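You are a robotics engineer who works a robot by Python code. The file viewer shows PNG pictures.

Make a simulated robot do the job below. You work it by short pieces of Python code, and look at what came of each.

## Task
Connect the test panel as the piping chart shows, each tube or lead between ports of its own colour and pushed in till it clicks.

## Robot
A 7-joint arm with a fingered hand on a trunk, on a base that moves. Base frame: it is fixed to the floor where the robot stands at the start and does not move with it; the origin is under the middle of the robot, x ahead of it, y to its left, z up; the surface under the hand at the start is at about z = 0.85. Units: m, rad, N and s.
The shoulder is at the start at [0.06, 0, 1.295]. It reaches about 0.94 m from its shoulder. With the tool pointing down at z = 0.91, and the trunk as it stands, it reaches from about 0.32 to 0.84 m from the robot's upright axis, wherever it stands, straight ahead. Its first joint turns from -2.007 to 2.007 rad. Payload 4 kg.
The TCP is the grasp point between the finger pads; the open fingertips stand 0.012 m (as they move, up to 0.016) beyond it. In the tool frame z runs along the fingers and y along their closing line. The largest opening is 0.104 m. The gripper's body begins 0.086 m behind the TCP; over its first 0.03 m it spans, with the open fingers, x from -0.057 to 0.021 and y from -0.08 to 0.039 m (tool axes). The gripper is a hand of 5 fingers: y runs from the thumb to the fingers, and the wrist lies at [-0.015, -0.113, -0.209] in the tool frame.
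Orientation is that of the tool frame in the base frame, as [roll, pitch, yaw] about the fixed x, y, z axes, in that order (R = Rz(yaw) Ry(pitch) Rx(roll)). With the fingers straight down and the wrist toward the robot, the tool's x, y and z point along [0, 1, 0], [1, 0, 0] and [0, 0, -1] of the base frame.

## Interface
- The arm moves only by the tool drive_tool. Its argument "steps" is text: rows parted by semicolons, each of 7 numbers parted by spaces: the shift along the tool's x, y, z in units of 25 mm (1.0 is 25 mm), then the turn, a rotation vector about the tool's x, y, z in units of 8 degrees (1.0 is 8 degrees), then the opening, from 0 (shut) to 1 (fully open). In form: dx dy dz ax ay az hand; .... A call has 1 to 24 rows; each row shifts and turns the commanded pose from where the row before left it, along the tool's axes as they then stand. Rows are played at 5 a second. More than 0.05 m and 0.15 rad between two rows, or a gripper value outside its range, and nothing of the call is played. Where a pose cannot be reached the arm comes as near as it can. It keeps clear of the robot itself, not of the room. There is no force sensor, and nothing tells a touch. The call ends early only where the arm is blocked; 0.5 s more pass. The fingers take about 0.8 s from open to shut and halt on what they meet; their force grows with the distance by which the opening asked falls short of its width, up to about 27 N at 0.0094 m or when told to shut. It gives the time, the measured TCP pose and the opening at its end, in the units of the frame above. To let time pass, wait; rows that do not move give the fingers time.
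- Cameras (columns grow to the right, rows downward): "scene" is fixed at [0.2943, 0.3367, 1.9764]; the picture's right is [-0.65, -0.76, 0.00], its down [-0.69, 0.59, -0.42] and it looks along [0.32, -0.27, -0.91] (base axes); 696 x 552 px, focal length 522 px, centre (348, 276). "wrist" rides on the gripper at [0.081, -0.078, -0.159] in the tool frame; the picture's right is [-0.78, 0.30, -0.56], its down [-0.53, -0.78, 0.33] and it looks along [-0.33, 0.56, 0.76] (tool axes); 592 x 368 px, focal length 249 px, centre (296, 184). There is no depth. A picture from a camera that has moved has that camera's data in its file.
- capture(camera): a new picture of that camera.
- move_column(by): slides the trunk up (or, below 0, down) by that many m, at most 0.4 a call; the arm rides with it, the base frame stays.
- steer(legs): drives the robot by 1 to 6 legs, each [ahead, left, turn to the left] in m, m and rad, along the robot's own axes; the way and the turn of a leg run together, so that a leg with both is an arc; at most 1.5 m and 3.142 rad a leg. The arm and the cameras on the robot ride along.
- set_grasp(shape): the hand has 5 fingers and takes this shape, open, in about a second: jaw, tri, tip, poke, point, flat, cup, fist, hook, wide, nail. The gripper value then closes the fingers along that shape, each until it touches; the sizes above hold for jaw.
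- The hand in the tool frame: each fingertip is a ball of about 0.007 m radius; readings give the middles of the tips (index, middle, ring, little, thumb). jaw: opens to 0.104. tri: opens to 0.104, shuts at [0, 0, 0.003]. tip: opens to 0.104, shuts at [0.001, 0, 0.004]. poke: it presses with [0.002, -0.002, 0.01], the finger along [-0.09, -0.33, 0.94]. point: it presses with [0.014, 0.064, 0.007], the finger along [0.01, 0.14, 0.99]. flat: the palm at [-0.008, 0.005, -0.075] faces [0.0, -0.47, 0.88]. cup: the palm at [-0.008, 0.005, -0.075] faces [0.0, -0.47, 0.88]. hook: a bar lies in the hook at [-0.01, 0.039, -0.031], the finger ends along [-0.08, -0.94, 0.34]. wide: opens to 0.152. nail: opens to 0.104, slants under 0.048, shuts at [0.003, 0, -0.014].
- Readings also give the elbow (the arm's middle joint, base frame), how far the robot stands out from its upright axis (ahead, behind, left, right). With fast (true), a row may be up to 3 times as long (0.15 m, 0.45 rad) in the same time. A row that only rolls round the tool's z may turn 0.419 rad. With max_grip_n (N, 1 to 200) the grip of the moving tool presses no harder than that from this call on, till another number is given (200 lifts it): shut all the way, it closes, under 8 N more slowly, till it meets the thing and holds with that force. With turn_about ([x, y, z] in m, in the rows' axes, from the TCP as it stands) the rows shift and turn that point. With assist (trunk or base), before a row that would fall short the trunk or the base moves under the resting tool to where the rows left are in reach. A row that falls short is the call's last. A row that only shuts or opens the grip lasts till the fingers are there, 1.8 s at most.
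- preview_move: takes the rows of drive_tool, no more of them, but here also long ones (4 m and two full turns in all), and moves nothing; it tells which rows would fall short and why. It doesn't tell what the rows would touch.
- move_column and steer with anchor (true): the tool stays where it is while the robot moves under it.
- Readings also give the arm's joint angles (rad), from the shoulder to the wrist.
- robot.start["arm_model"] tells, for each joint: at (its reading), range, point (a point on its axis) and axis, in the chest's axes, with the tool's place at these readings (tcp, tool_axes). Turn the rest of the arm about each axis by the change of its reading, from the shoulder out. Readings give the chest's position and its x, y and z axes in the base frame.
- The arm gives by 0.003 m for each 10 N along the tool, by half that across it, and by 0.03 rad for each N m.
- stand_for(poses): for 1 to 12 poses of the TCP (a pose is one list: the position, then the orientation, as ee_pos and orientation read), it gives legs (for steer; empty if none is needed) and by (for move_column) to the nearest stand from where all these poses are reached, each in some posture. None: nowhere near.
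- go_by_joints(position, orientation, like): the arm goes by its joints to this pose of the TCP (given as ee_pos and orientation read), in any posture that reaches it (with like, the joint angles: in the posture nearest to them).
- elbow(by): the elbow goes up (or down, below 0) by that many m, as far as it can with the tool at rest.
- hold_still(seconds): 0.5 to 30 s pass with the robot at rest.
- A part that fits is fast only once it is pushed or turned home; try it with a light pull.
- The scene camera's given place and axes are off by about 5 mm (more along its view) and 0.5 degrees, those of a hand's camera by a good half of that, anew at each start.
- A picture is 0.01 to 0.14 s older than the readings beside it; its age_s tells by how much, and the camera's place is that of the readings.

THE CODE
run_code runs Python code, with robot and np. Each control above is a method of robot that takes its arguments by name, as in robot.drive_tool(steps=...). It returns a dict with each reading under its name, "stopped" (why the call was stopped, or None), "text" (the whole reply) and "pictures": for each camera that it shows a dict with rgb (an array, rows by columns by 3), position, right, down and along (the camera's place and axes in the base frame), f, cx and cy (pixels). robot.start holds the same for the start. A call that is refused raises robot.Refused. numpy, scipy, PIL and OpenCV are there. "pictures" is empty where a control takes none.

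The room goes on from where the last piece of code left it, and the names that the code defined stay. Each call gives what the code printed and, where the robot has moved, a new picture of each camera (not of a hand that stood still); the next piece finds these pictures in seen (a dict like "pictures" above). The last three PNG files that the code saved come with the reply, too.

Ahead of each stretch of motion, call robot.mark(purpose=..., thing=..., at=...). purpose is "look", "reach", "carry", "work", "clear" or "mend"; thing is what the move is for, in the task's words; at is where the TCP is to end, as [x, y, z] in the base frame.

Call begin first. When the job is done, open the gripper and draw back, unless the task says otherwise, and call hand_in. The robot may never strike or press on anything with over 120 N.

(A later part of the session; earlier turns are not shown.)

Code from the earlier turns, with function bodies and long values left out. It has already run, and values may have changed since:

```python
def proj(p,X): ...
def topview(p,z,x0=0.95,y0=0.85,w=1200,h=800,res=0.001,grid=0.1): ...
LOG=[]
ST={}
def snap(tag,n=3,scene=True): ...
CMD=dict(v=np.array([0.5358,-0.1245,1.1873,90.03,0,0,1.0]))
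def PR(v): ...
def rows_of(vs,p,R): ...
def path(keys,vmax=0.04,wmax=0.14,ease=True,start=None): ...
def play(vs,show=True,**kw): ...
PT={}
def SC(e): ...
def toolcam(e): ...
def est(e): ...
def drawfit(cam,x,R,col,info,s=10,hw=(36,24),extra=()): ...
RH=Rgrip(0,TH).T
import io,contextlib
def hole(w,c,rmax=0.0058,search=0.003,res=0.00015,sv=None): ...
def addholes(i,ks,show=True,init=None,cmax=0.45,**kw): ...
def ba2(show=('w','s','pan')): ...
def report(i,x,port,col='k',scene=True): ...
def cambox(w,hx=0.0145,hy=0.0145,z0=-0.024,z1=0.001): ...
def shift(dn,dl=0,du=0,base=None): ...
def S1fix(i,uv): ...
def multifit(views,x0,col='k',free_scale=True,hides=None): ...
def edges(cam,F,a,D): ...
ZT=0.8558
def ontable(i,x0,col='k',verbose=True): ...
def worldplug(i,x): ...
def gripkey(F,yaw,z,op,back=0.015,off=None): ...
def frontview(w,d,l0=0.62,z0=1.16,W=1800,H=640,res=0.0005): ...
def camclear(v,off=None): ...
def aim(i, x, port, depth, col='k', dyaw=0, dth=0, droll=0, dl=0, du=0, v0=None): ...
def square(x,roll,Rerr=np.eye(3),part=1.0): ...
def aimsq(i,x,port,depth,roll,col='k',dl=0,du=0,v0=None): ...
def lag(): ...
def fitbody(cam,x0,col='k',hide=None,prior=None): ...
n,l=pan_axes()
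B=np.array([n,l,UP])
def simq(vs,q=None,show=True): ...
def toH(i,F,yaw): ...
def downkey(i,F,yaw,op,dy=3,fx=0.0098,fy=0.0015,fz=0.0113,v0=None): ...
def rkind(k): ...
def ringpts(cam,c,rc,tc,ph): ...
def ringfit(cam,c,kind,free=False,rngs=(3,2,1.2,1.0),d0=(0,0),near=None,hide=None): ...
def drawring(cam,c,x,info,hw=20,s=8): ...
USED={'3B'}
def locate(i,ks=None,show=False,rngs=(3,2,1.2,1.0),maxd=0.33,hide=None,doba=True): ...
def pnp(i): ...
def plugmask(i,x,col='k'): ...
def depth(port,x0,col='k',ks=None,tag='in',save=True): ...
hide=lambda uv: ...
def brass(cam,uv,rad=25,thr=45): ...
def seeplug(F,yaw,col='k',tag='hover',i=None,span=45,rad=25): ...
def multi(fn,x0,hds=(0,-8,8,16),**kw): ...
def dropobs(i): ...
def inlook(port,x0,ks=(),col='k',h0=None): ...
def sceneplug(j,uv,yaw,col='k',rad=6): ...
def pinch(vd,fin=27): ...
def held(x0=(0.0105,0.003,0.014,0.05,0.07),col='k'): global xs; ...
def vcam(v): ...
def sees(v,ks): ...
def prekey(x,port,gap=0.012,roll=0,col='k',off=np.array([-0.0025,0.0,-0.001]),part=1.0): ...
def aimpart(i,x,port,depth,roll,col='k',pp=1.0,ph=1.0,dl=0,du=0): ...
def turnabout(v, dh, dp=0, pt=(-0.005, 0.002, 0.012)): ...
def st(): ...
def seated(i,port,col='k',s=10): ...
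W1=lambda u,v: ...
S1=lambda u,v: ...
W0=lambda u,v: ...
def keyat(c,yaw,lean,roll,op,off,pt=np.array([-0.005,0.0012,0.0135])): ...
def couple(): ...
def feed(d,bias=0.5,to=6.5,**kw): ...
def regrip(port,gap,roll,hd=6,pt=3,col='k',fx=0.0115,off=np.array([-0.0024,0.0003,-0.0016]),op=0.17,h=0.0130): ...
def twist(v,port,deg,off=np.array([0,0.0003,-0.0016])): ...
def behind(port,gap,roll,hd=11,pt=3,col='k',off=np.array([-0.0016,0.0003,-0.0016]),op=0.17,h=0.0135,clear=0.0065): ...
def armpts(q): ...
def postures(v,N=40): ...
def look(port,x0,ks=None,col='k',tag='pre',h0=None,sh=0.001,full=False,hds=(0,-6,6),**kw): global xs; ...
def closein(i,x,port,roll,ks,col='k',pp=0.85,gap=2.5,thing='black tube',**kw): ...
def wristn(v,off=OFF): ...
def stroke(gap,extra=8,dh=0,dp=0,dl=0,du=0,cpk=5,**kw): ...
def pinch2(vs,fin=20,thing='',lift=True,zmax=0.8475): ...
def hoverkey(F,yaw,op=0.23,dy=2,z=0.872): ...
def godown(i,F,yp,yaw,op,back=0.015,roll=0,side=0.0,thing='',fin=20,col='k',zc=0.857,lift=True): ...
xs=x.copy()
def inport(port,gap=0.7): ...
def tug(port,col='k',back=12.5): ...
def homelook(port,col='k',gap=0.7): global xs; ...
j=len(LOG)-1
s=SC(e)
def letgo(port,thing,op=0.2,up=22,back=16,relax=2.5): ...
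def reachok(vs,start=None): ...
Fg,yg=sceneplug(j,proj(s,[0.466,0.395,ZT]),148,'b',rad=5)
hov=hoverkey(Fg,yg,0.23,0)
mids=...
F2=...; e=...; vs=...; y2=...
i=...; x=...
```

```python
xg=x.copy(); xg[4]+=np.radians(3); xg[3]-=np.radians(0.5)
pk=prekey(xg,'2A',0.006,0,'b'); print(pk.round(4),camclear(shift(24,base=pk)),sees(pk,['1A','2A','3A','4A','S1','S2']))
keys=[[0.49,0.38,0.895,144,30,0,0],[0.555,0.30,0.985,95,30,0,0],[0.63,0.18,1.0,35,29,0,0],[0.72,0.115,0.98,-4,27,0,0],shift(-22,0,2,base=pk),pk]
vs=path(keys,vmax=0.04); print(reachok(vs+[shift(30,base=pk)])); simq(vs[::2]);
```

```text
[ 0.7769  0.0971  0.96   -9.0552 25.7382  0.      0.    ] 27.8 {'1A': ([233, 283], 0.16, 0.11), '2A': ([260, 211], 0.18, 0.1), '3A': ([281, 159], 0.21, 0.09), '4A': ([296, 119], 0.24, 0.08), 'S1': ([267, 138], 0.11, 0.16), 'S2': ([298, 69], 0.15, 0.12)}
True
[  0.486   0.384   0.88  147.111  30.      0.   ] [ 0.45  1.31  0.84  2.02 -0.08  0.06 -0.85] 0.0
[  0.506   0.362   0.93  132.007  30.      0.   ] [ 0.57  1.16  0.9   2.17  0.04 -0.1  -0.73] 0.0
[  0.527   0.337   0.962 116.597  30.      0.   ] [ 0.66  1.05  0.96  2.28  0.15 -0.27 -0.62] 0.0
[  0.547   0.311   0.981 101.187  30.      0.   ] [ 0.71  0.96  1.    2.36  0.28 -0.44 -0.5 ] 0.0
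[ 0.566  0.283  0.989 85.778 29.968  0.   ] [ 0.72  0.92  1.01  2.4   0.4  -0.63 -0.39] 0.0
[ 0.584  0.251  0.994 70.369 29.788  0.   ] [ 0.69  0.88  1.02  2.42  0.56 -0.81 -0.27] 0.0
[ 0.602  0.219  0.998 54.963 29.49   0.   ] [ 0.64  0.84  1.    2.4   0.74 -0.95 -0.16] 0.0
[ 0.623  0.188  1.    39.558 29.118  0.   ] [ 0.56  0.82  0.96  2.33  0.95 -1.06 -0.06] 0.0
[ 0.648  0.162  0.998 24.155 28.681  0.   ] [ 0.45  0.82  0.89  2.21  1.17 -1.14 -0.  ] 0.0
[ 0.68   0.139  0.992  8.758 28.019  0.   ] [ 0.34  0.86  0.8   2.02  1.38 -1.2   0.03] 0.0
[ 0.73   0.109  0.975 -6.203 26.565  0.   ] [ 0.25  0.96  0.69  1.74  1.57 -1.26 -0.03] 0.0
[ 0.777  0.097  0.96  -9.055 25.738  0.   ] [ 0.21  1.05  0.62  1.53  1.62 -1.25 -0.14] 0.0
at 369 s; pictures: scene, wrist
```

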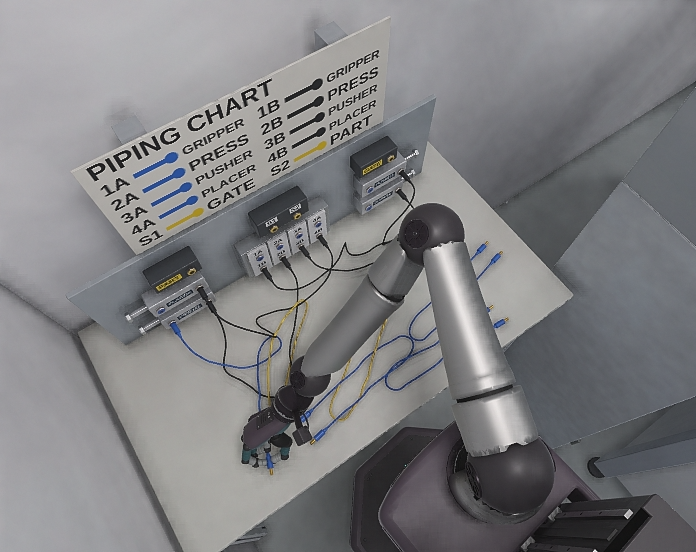

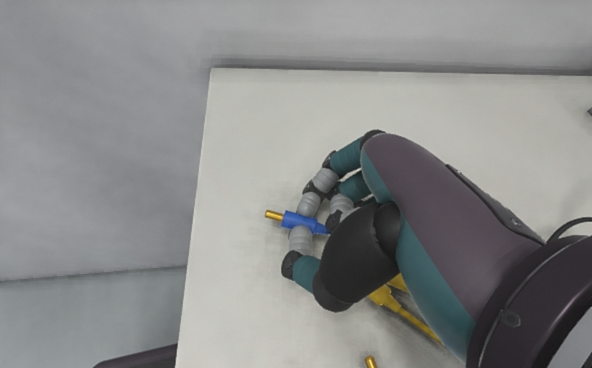

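```python
pk=prekey(xg,'2A',0.007,0,'b'); keys[-2:]=[shift(-22,0,2,base=pk),pk]
vs=path(keys,vmax=0.04)
robot.mark(purpose='carry',thing='blue tube to port 2A',at=[float(a) for a in pk[:3]])
play(vs,max_grip_n=20); i,x,d=look('2A',xg,['1A','2A','3A','4A','S1','S2'],'b',sh=0.0015,hds=(0,-6,6))
```

```text
t 374.2 pos [0.776  0.0966 0.9598] err mm [ 0.1 -0.6 -0.2] deg [-0.15  0.27 -0.09] open 0.0052 q [ 0.37  1.18  0.91  1.53  1.42 -1.46 -0.15] elb [0.5018, 0.0024, 1.3334] chest [0.1418, 0.12, 1.2045]
fit [ 9.5  3.4 12.7] [5.7 6. ] {'end': (5, 0.02), 'body': (7, -0.07), 'front': (6, -0.01), 'tip': (16, -0.06), 'rim': (5, 0.0), 'rear': (4, 0.03)}
resid {'3A': [-0.2, 0.4], '4A': [-0.3, 0.1], 'S1': [0.2, -0.2], 'S2': [0.0, 0.0]} nz [-0.   0.5  0.3  1.1  1.   0.2]
tip end - hole (in, left, up) mm [-6.6  1.7  2.1]  heading/pitch deg [2.6 1.5]
 tips [[-2.5, -7.7, 14.1], [-6.8, 12.4, 13.6]] height at pinch 11.3 op 0.0052 lag [ 0.2 -0.6 -0.2]
at 374 s; pictures: scene, wrist, fit.png
```

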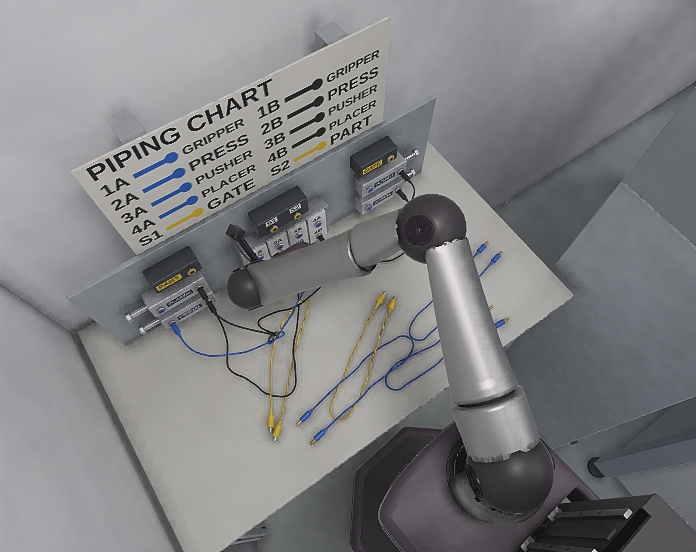

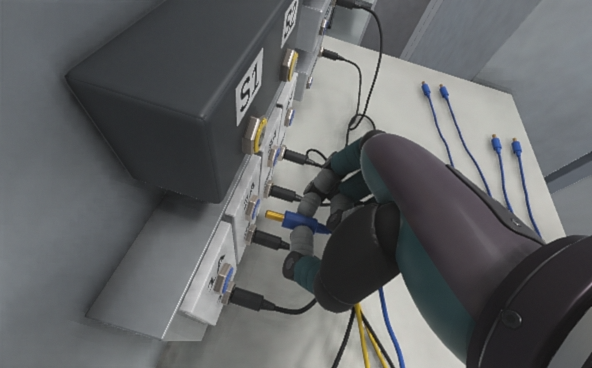

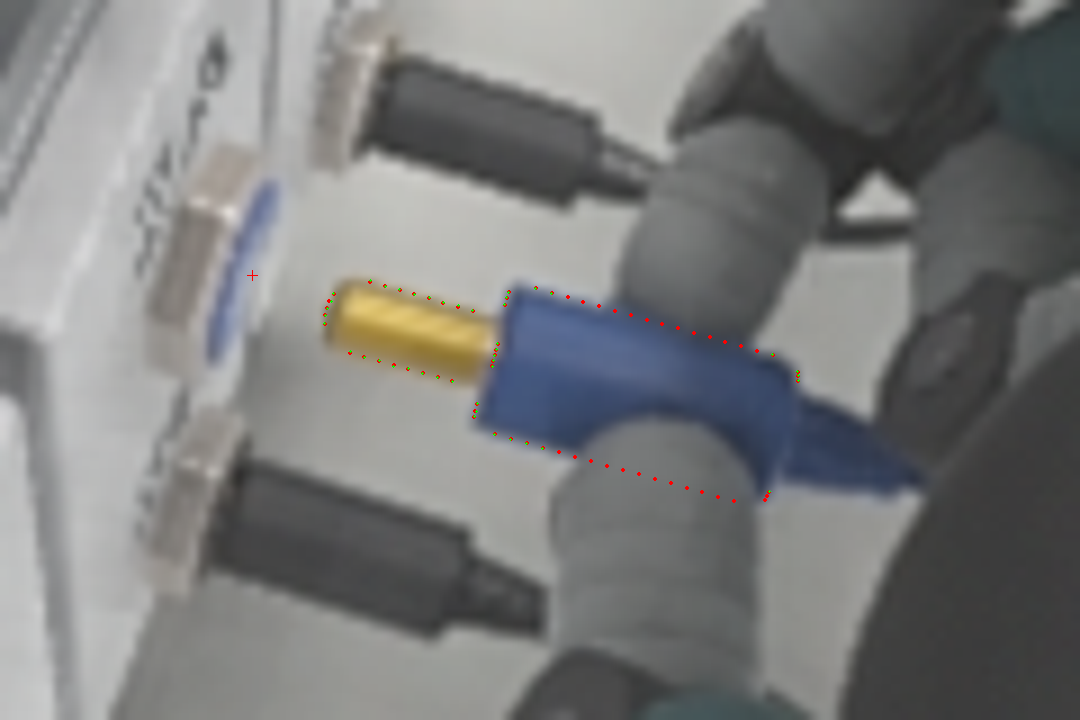

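```python
i,x,d=closein(i,x,'2A',0,['1A','2A','3A','4A','S1','S2'],'b',thing='blue tube',gap=2.0)
```

```text
[  0.7801   0.0962   0.9581 -11.7165  25.1205   0.       0.    ] camera room 24.6
fit [ 9.5  3.3 12.6] [5.6 5.8] {'end': (5, 0.24), 'body': (9, -0.02), 'front': (6, -0.02), 'tip': (16, -0.06), 'rim': (5, -0.03), 'rear': (4, 0.01)}
resid {'1A': [0.3, 0.0], '2A': [-0.1, -0.0], '3A': [-0.1, 0.1], '4A': [-0.3, -0.0]} nz [-0.5  0.2  0.5  0.   0.7  0.8]
tip end - hole (in, left, up) mm [-2.9 -0.3  0.3]  heading/pitch deg [0.1 0.8]
 with own rim: [-2.9 -0.3  0.3]
 tips [[-3.5, -8.0, 14.4], [-7.0, 12.9, 13.7]] height at pinch 11.1 op 0.0053 lag [-1.4 -1.6 -0.4]
at 375 s; pictures: scene, wrist, fit.png
```

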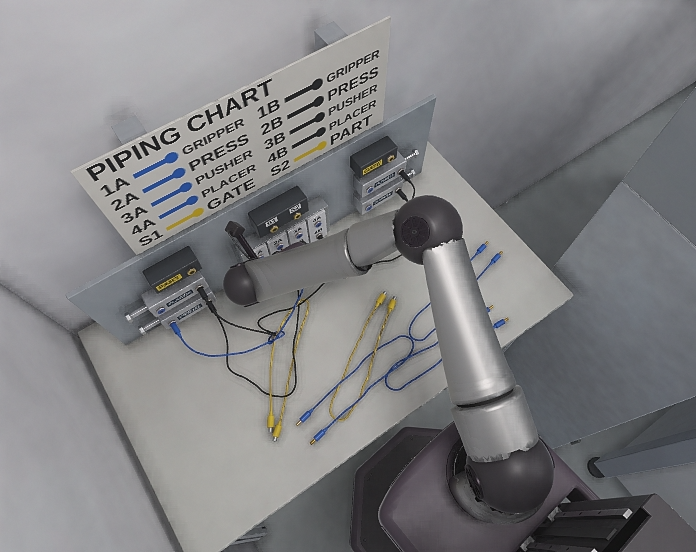

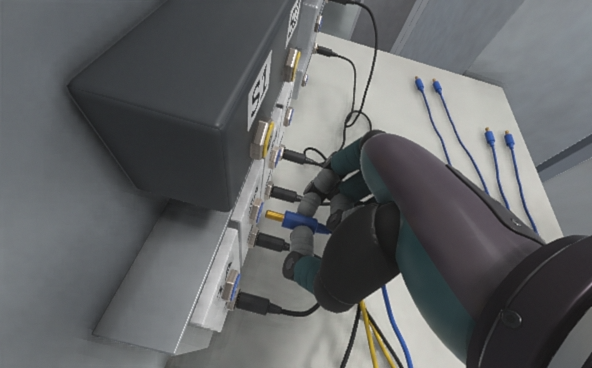

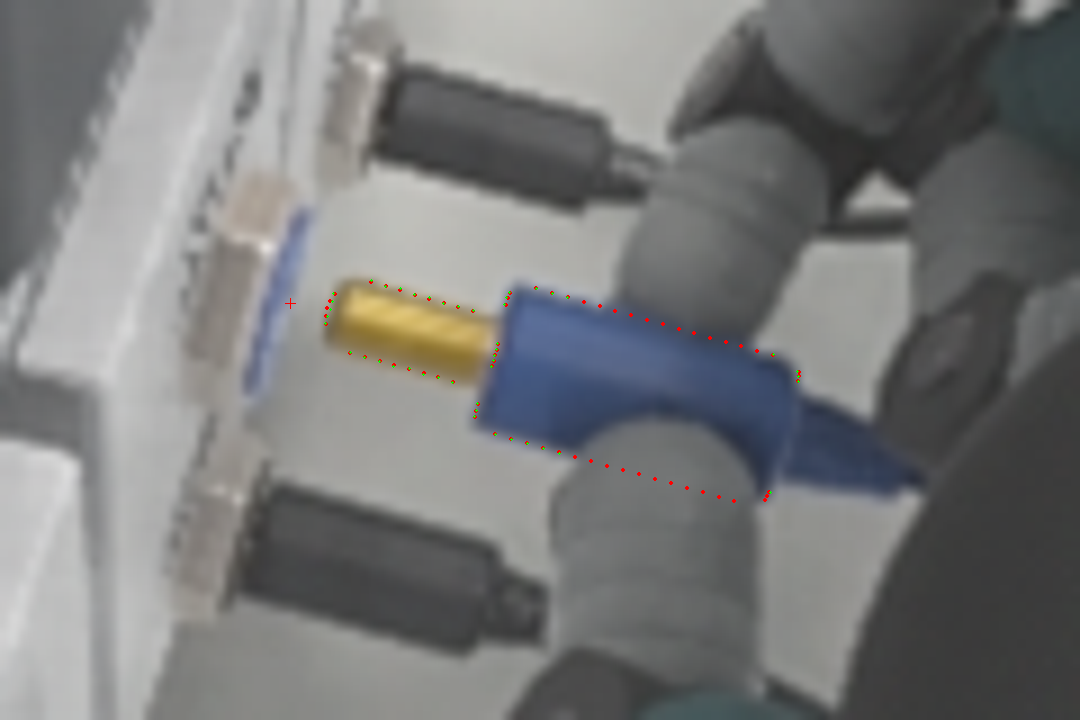

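```python
feed(d,bias=0.3,to=5.0,show=False); st()
i,xb,d=inlook('2A',x,col='b')
```

```text
lag [-1.9 -1.8 -0.1] pos [771.2 178.1 957.2] tips [[-3.1, -9.1, 13.6], [-6.8, 11.6, 13.8]] op 0.0052
in hand [ 9.5  2.8 12.7] [5.5 6.9] tips [[-3.1, -9.1, 13.6], [-6.8, 11.6, 13.8]] lag [-1.9 -1.8 -0.1] op 0.0052
tip end - hole (in, left, up) mm [ 3.2 -1.  -1.1]  heading/pitch deg [-0.1  2. ]
body gap mm 10.3
at 376 s; pictures: scene, wrist, fit.png
```

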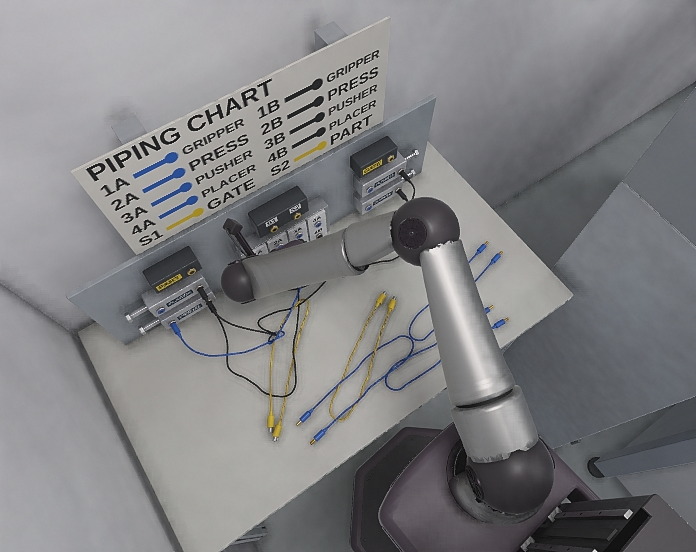

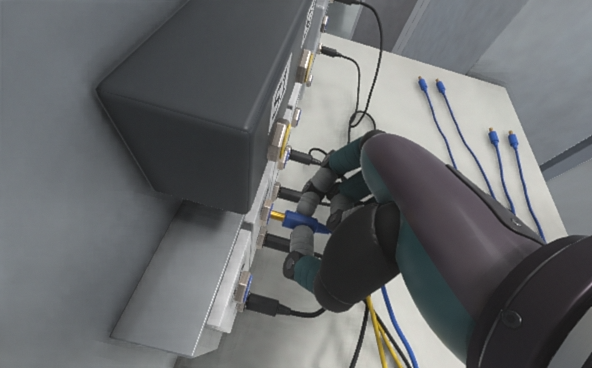

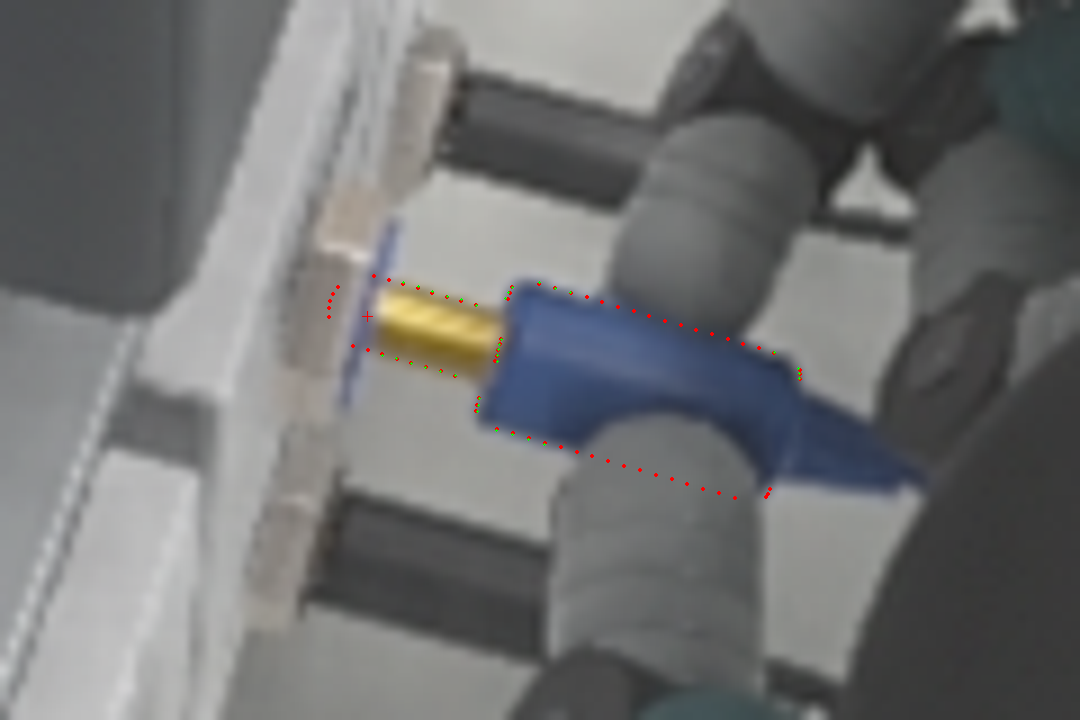

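```python
stroke(10.2,8,dh=2,dp=1.0,dl=0.4,du=0.4)
i,xb,d=homelook('2A','b')
```

```text
lag [-10.   -2.3   0.5] pos [781.  178.3 956.8] tips [[-4.2, -8.4, 13.9], [-10.5, 10.6, 13.7]] op 0.0056
fit failed Singular matrix
in hand [ 6.   5.1 14.3] [7.9 6. ] tips [[-4.2, -8.4, 13.9], [-10.5, 10.6, 13.7]] lag [-10.   -2.3   0.5] op 0.0056
tip end - hole (in, left, up) mm [12.3  1.3  0.2]  heading/pitch deg [-0.   0.2]
body gap mm 1.1
at 377 s; pictures: scene, wrist, fit.png
```

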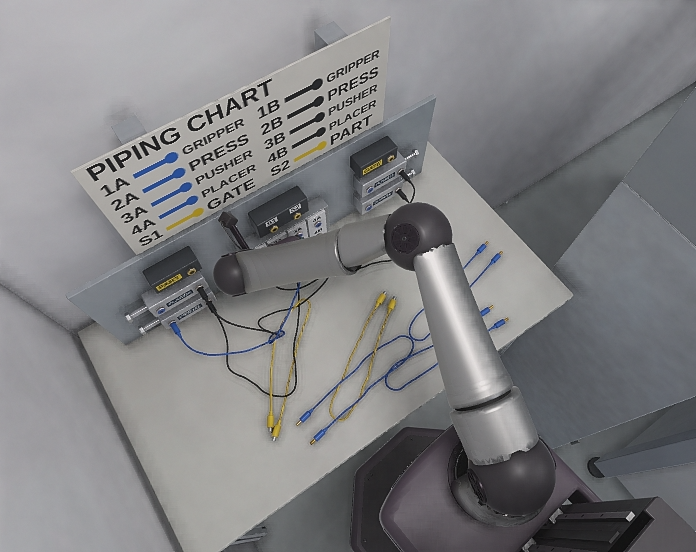

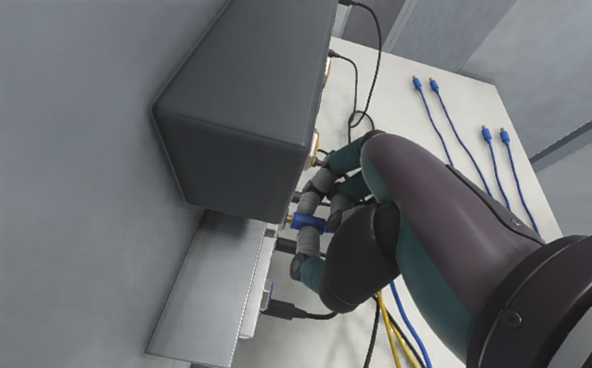

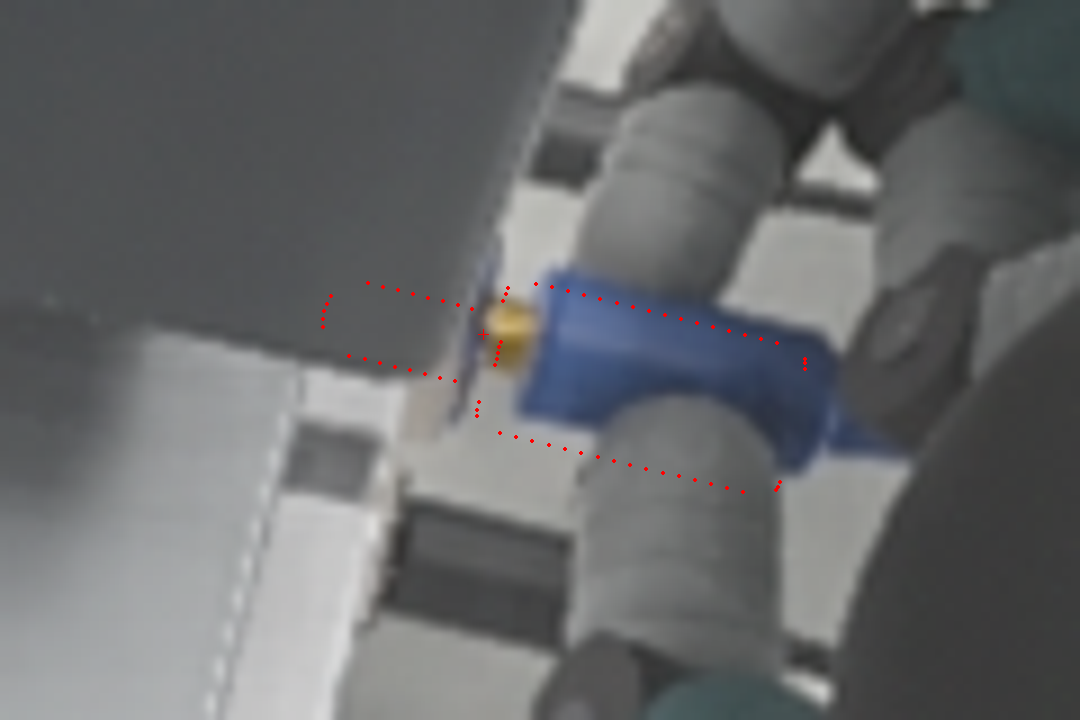

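```python
x0=inport('2A',4.5); x0[1]-=0.0012; x0[2]-=0.0008
i,xb,d=inlook('2A',x0,(),'b',h0=0.0115); print(couple())
```

```text
in hand [3.7 0.6 8.5] [10.   6.3] tips [[-4.2, -8.4, 13.9], [-10.5, 10.6, 13.7]] lag [-10.   -2.3   0.5] op 0.0056
tip end - hole (in, left, up) mm [ 8.9 -2.3 -5.4]  heading/pitch deg [2.1 0.5]
body gap mm 4.6
[-0.0196 -0.3174]
at 377 s; pictures: fit.png
```

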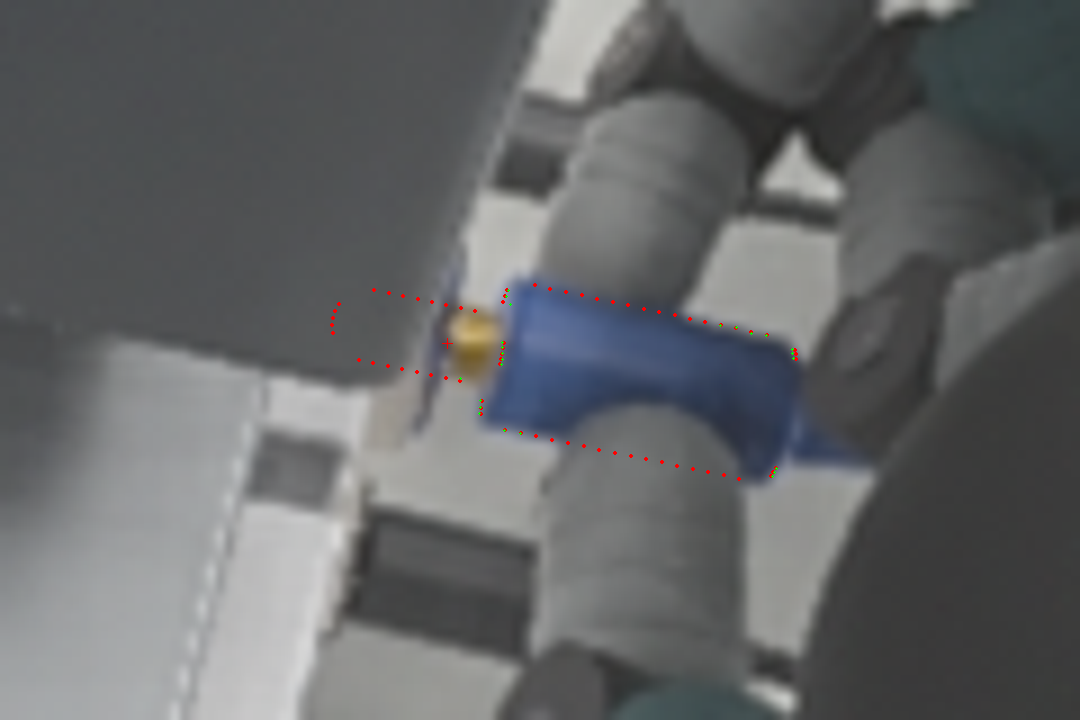

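```python
play([shift(0.5,0.5,-1.5),shift(2,0.9,-2.6),shift(3.5,0.9,-3.0)],show=False,max_grip_n=22); st()
x0=xb.copy(); x0[2]=0.0115; x0[1]+=0.0012; x0[0]+=0.0005
i,xb,d=inlook('2A',x0,(),'b',h0=0.0105)
```

```text
lag [-9.8 -2.   3.1] pos [784.7 179.5 956.4] tips [[-3.2, -9.1, 13.8], [-11.7, 10.1, 12.3]] op 0.0069
in hand [ 3.2  1.2 11.6] [10.3  6.4] tips [[-3.2, -9.1, 13.8], [-11.7, 10.1, 12.3]] lag [-9.8 -2.   3.1] op 0.0069
tip end - hole (in, left, up) mm [12.2 -0.  -2.2]  heading/pitch deg [2.2 0.5]
body gap mm 1.2
at 378 s; pictures: scene, wrist, fit.png
```

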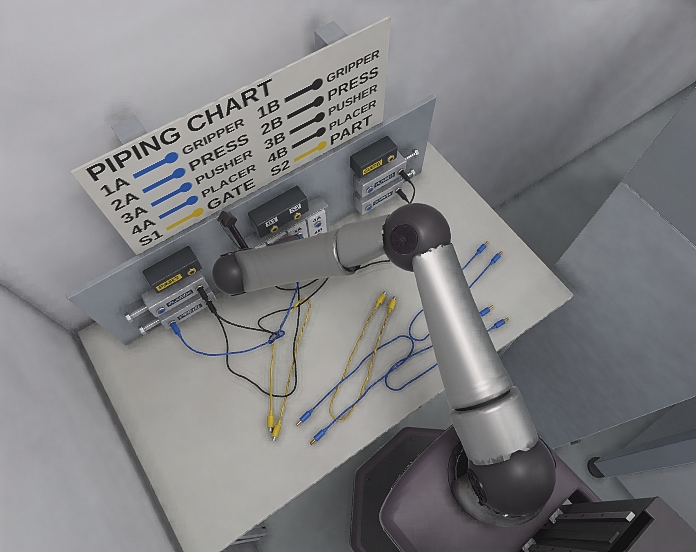

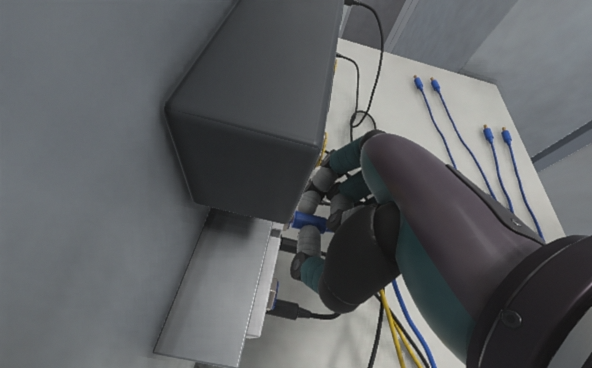

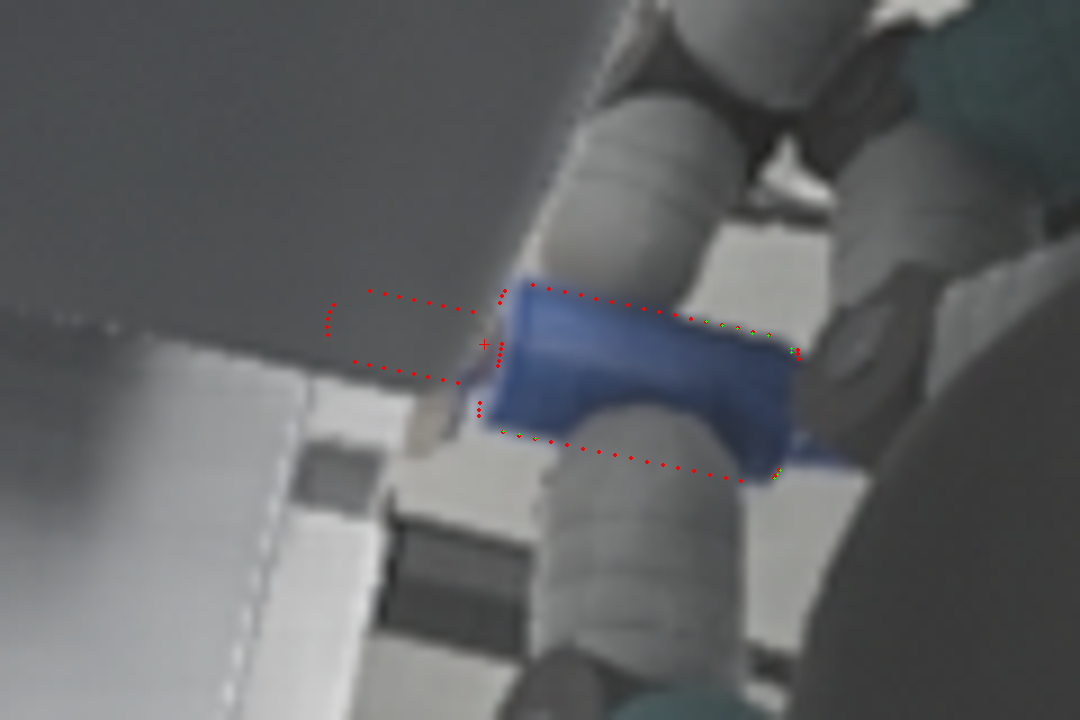

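```python
play([shift(1.5,0.2,-0.3),shift(3.0,0.3,-0.6)],show=False); st()
x0=xb.copy()
i,xb,d=inlook('2A',x0,(),'b',h0=0.0105)
```

```text
lag [-10.6  -2.2   2.5] pos [786.9 179.6 955.2] tips [[-3.5, -8.9, 14.8], [-11.1, 10.0, 13.9]] op 0.0071
in hand [ 2.4  0.7 11.7] [8.7 6.4] tips [[-3.5, -8.9, 14.8], [-11.1, 10.0, 13.9]] lag [-10.6  -2.2   2.5] op 0.0071
tip end - hole (in, left, up) mm [12.9 -1.4 -2.5]  heading/pitch deg [0.7 0.6]
body gap mm 0.6
at 379 s; pictures: scene, wrist, fit.png
```

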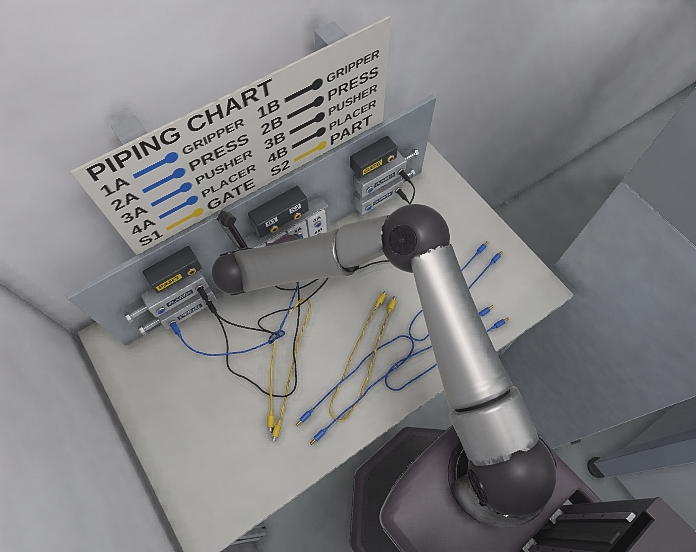

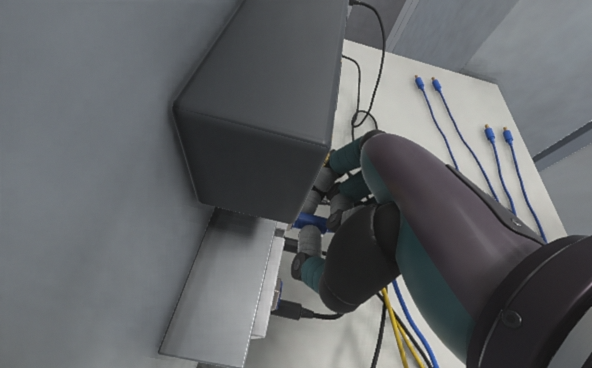

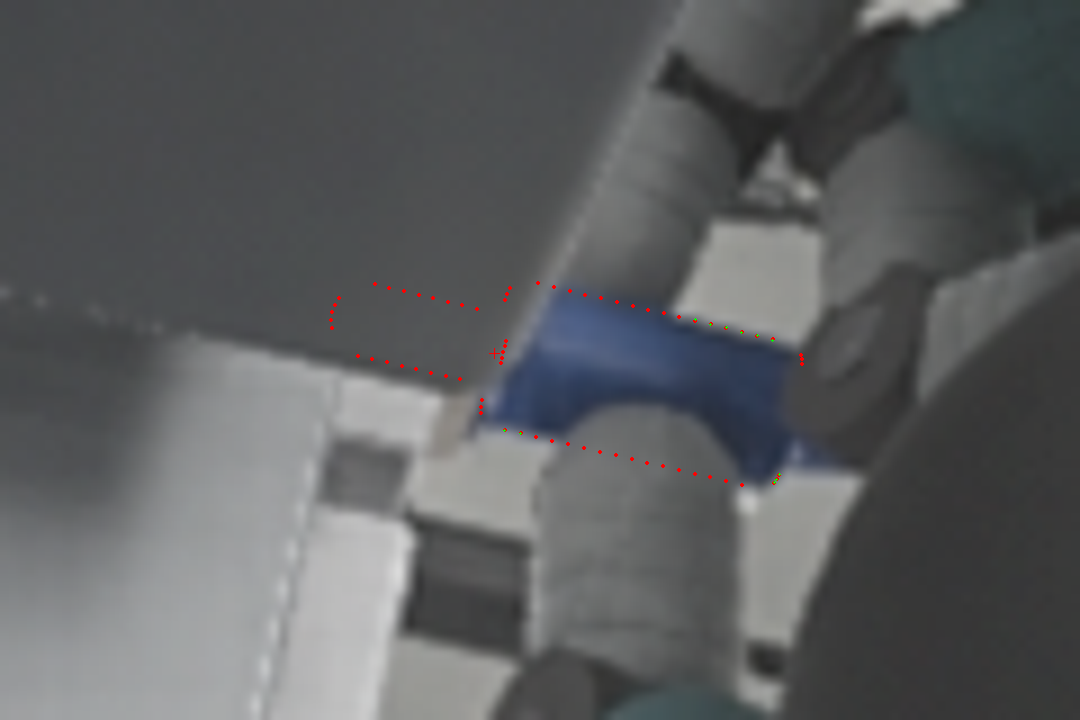

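```python
def tug(port,col='k',back=None,fwd=1.0):
    lg=np.array(lag()); back=-lg[0]+4.5 if back is None else back
    cp=couple(); q=np.array([lg[1]+0.8,lg[2]+1.2]); z=shift(-back,*(q-cp*1.5))
    play([shift(fwd,*(cp*0.7*fwd)),shift(-back*0.4,*(q*0.5)),z,z],show=False); st()
    return homelook(port,col)
i,xc,d=tug('2A','b')
```

```text
lag [ 1.6 -1.8  0.3] pos [784.  178.6 957.2] tips [[-3.2, -8.6, 14.5], [-8.8, 10.1, 13.5]] op 0.0051
in hand [ 6.1  2.9 13.7] [6.9 6. ] tips [[-3.2, -8.6, 14.5], [-8.8, 10.1, 13.5]] lag [ 1.6 -1.8  0.3] op 0.0051
tip end - hole (in, left, up) mm [13.2 -2.2 -0.8]  heading/pitch deg [-0.8  0. ]
body gap mm 0.3
at 380 s; pictures: scene, wrist, fit.png
```

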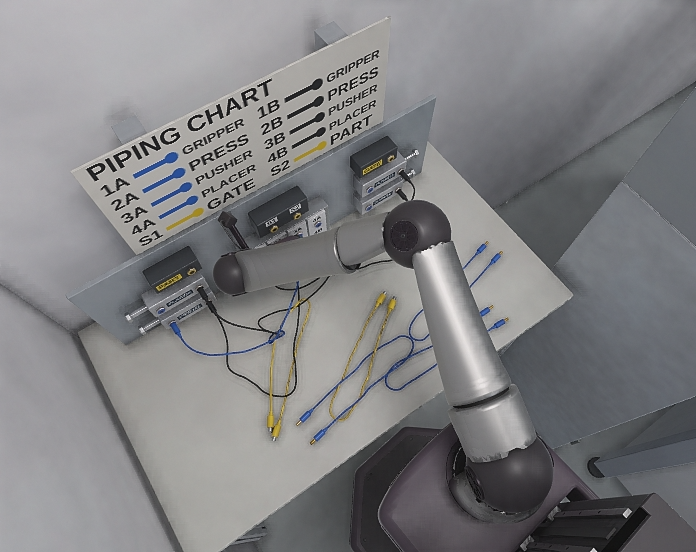

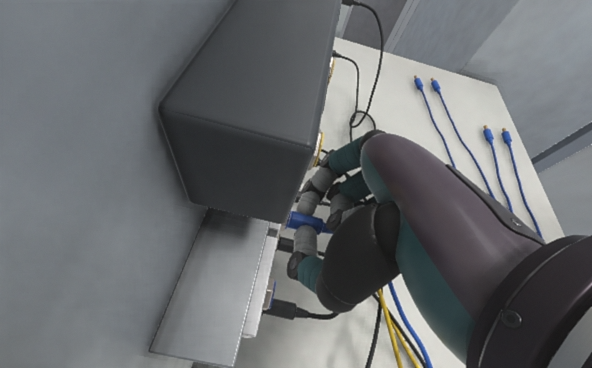

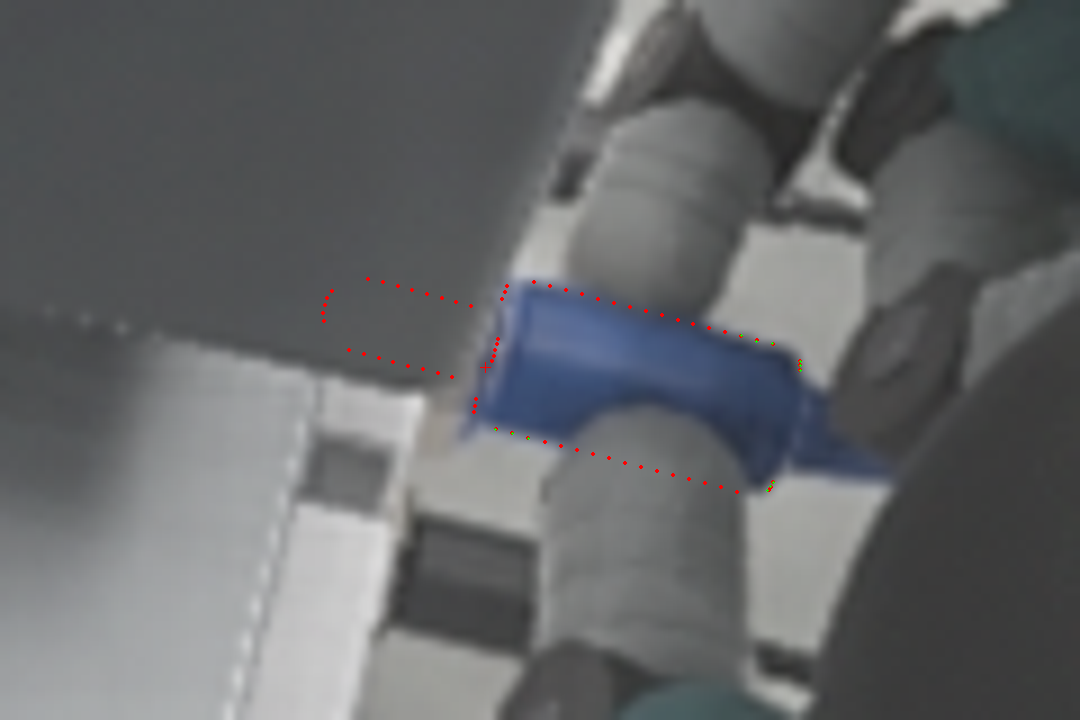

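```python
e=snap('now'); j=len(LOG)-1; s=SC(e)
Fg,yg=sceneplug(j,proj(s,[0.543,-0.322,ZT]),-85,'b',rad=5)
hov=hoverkey(Fg,yg,0.23,0)
mids=[[0.70,0.02,1.0,-20,28,0,0.21],[0.60,-0.17,0.96,-58,30,0,0.22],[hov[0]+0.004,hov[1]+0.015,0.897,hov[3]+4,30,0,0.23],hov]
vs=path([shift(-14,0,22)]+mids,vmax=0.045)
print(reachok(vs)); simq(vs[::3]); print(min(camclear(v) for v in vs),max(wristn(v)[0] for v in vs))
xg=np.array([0.0095,0.0025,0.012,0.03,0.08])
for ro in (-5,0,5,10):
    pk=prekey(xg,'RlA',0.007,ro,'b'); print(ro,camclear(shift(24,base=pk)),wristn(shift(24,base=pk)),sees(pk,['RlA','RuA','GATE']))
```

```text
Traceback (most recent call last):
  File "code251", line 2, in <module>
    Fg,yg=sceneplug(j,proj(s,[0.543,-0.322,ZT]),-85,'b',rad=5)
          ~~~~~~~~~^^^^^^^^^^^^^^^^^^^^^^^^^^^^^^^^^^^^^^^^^^^
  File "code106", line 3, in sceneplug
    s=SC(LOG[j]); c=brass(s,np.array(uv),rad,thr=30); M=onplane(s,c,ZT); a=s['rgb'].astype(float); Dk=-a.mean(2) if col=='k' else a[...,2]-a[...,0]
                                                        ~~~~~~~^^^^^^^^
  File "code2", line 15, in onplane
    n=np.array(n,float); d=ray(p,uv); return p['position']+d*(z-n@p['position'])/(n@d)
                           ~~~^^^^^^
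  File "code2", line 13, in ray
    d=np.array([(uv[0]-p['cx'])/p['f'],(uv[1]-p['cy'])/p['f'],1.])@camR(p); return d/np.linalg.norm(d)
                 ~~^^^
TypeError: 'NoneType' object is not subscriptable
at 380 s; pictures: none, as the robot has not moved
```

```python
JN=[k for k,e_ in enumerate(LOG) if e_['tag']=='now'][-2]; s=SC(LOG[JN])
Fg,yg=sceneplug(JN,proj(s,[0.543,-0.322,ZT]),-85,'b',rad=5)
hov=hoverkey(Fg,yg,0.23,0)
mids=[[0.70,0.02,1.0,-20,28,0,0.21],[0.60,-0.17,0.96,-58,30,0,0.22],[hov[0]+0.004,hov[1]+0.015,0.897,hov[3]+4,30,0,0.23],hov]
vs=path([shift(-14,0,22)]+mids,vmax=0.045)
print(reachok(vs)); simq(vs[::3]); print(min(camclear(v) for v in vs),max(wristn(v)[0] for v in vs))
xg=np.array([0.0095,0.0025,0.012,0.03,0.08])
for ro in (-5,0,5,10):
    pk=prekey(xg,'RlA',0.007,ro,'b'); print(ro,camclear(shift(24,base=pk)),wristn(shift(24,base=pk)),sees(pk,['RlA','RuA','GATE']))
```

```text
Traceback (most recent call last):
  File "code252", line 2, in <module>
    Fg,yg=sceneplug(JN,proj(s,[0.543,-0.322,ZT]),-85,'b',rad=5)
          ~~~~~~~~~^^^^^^^^^^^^^^^^^^^^^^^^^^^^^^^^^^^^^^^^^^^^
  File "code106", line 3, in sceneplug
    s=SC(LOG[j]); c=brass(s,np.array(uv),rad,thr=30); M=onplane(s,c,ZT); a=s['rgb'].astype(float); Dk=-a.mean(2) if col=='k' else a[...,2]-a[...,0]
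                                                        ~~~~~~~^^^^^^^^
  File "code2", line 15, in onplane
    n=np.array(n,float); d=ray(p,uv); return p['position']+d*(z-n@p['position'])/(n@d)
                           ~~~^^^^^^
  File "code2", line 13, in ray
    d=np.array([(uv[0]-p['cx'])/p['f'],(uv[1]-p['cy'])/p['f'],1.])@camR(p); return d/np.linalg.norm(d)
                 ~~^^^
TypeError: 'NoneType' object is not subscriptable
at 380 s; pictures: none, as the robot has not moved
```

```python
Fg,yg=np.array([0.5432,-0.3155,ZT]),-83
hov=hoverkey(Fg,yg,0.23,0)
mids=[[0.70,0.02,1.0,-20,28,0,0.21],[0.60,-0.17,0.96,-58,30,0,0.22],[hov[0]+0.004,hov[1]+0.015,0.897,hov[3]+4,30,0,0.23],hov]
vs=path([shift(-14,0,22)]+mids,vmax=0.045)
print(reachok(vs)); simq(vs[::3]); print(min(camclear(v) for v in vs),max(wristn(v)[0] for v in vs))
xg=np.array([0.0095,0.0025,0.012,0.03,0.08])
for ro in (-5,0,5,10):
    pk=prekey(xg,'RlA',0.007,ro,'b'); print(ro,camclear(shift(24,base=pk)),wristn(shift(24,base=pk)),sees(pk,['RlA','RuA','GATE']))
```

```text
True
[  0.787   0.097   0.976 -13.709  24.123  -0.17 ] [ 0.28  1.12  0.8   1.43  1.59 -1.43 -0.19] 0.0
[  0.697   0.015   1.    -20.515  28.093   0.   ] [ 0.46  0.88  0.73  1.81  1.62 -1.31  0.04] 0.0
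[  0.636  -0.091   0.983 -41.206  29.61    0.   ] [ 0.58  0.87  0.59  1.84  1.72 -1.28  0.19] 0.0
[  0.586  -0.199   0.95  -63.034  30.      0.   ] [ 0.71  0.97  0.46  1.68  1.83 -1.27  0.23] 0.0
[  0.546  -0.3     0.885 -81.059  30.      0.   ] [ 0.82  1.2   0.37  1.37  1.91 -1.29  0.2 ] 0.0
29.4 0.685
-5 28.8 [0.682 0.071 1.076] {'RlA': ([260, 210], 0.18, 0.11), 'RuA': ([273, 130], 0.12, 0.16), 'GATE': None}
0 28.8 [0.682 0.056 1.086] {'RlA': ([260, 210], 0.18, 0.11), 'RuA': ([268, 139], 0.12, 0.17), 'GATE': None}
5 26.0 [0.682 0.041 1.096] {'RlA': ([260, 210], 0.18, 0.11), 'RuA': ([264, 149], 0.11, 0.17), 'GATE': None}
10 14.5 [0.682 0.025 1.103] {'RlA': ([260, 210], 0.18, 0.11), 'RuA': ([258, 161], 0.11, 0.18), 'GATE': None}
at 380 s; pictures: scene, wrist
```

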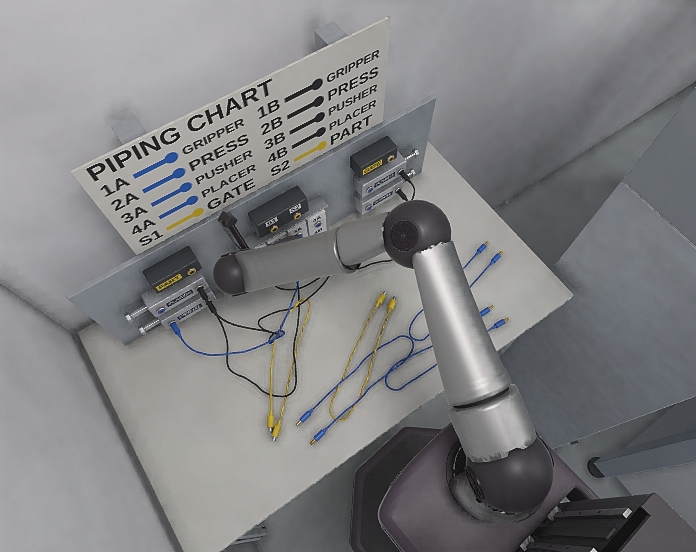

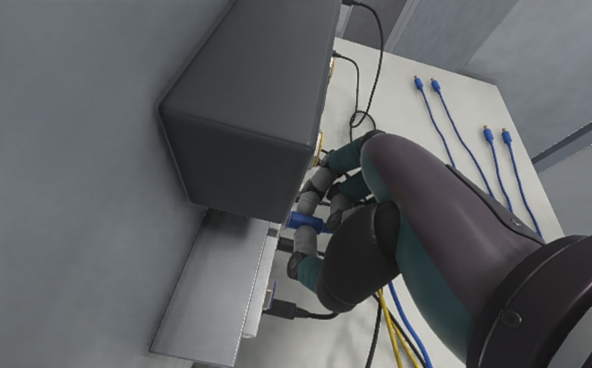

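```python
def gohover(k1,mids,Fg,yg,thing,col='b',vmax=0.045,hds=(0,-8,8)):
    global i,x,F2,y2
    vs=path([k1]+mids,vmax=vmax)
    robot.mark(purpose='reach',thing=thing,at=[float(a) for a in mids[-1][:3]])
    play(vs); e=snap('hover'); i=len(LOG)-1
    best=None
    for dx in ((0,0),(0.002,0),(-0.002,0),(0,0.002),(0,-0.002)):
        with contextlib.redirect_stdout(io.StringIO()): x_,inf=multi(lambda u:ontable(i,u,col),toH(i,np.array(Fg)+[*dx,0],yg),hds=hds)
        sc=len(inf['m'])-25*np.mean([abs(v[1]) for v in inf['res'].values()])
        if best is None or sc>best[0]: best=(sc,x_,inf)
    _,x,info=best; F2,y2=worldplug(i,x); print((x[:3]*1e3).round(1),{str(k):v for k,v in info['res'].items()},F2.round(4),round(y2,1))
    drawfit(toolcam(e),x,RH,col,info,s=8,hw=(60,45)).save('fit.png')
k1=letgo('2A','blue tube',relax=3,up=19,back=19)
gohover(k1,mids,Fg,yg,'blue tube, plug for GRIPPER')
```

```text
t 385.1 pos [ 0.5425 -0.309   0.8731] err mm [-1.4 -2.   1.1] deg [ 0.   -0.23 -0.  ] open 0.0236 q [ 1.    1.33  0.66  1.32  1.66 -1.48  0.24] elb [0.385, -0.1693, 1.2865] chest [0.1416, 0.119, 1.2034]
[  6.1   2.7 -16.4] {'end': (5, 0.02), 'body': (15, 0.02), 'front': (3, -0.12), 'tip': (11, -0.22), 'rim': (5, 0.13)} [ 0.5437 -0.3125  0.8558] -84.2
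at 385 s; pictures: scene, wrist, fit.png
```

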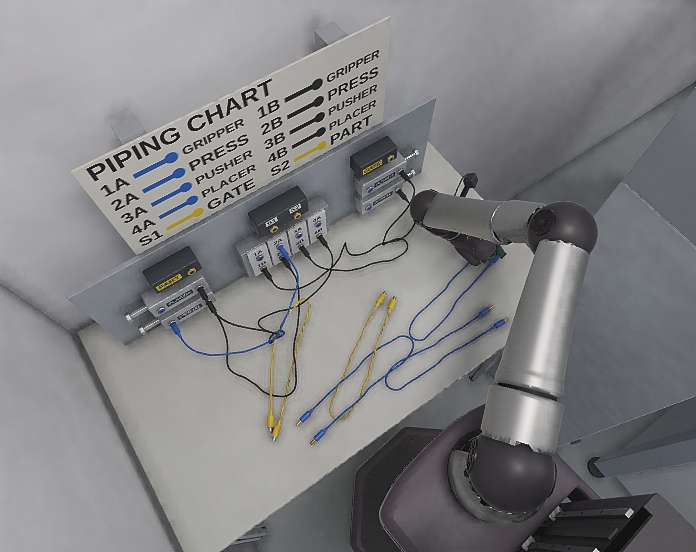

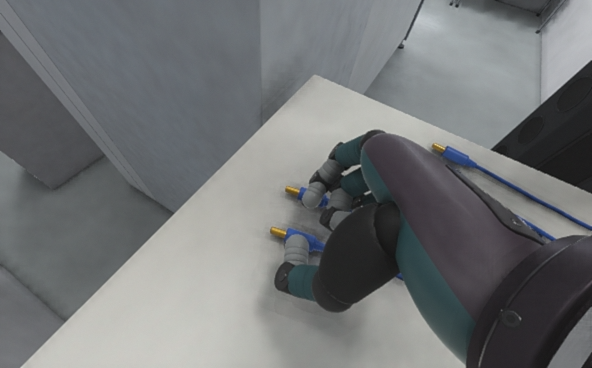

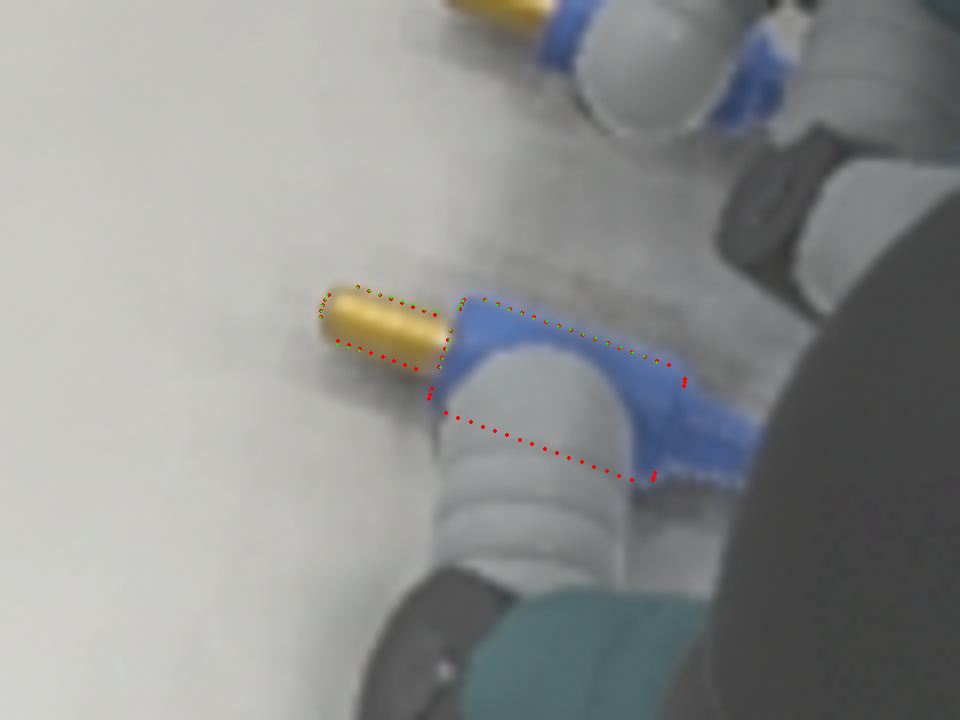

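```python
if godown(i,F2,y2,-83,0.21,side=0.001,thing='blue tube, plug for GRIPPER',col='b'): i,x=held((0.0095,0.0023,0.012,0.02,0.03),'b')
```

```text
t 386.2 pos [ 0.5444 -0.3039  0.8451] err mm [-1.8 -1.1  1.8] deg [-0.01 -0.13 -0.  ] open 0.0228 q [ 0.97  1.39  0.64  1.28  1.65 -1.46  0.27] elb [0.3929, -0.1662, 1.2687] chest [0.1416, 0.1191, 1.2035]
t 388.5 pos [ 0.5438 -0.3042  0.8609] err mm [-2.4 -1.4 -0.4] deg [ 0.   -0.23 -0.  ] open 0.0054 q [ 0.98  1.35  0.65  1.31  1.66 -1.47  0.26] elb [0.3884, -0.1619, 1.279] chest [0.1416, 0.1189, 1.2034]
fit [10.2  3.1 11.8] [3.3 0.4] {'end': (5, 0.01), 'body': (7, -0.04), 'front': (6, 0.11), 'tip': (16, -0.18), 'rim': (5, -0.07), 'rear': (2, 0.24)}
tips [[-3.0, -8.4, 13.4], [-5.2, 12.8, 14.1]] op 0.0054
at 389 s; pictures: scene, wrist, fit.png
```

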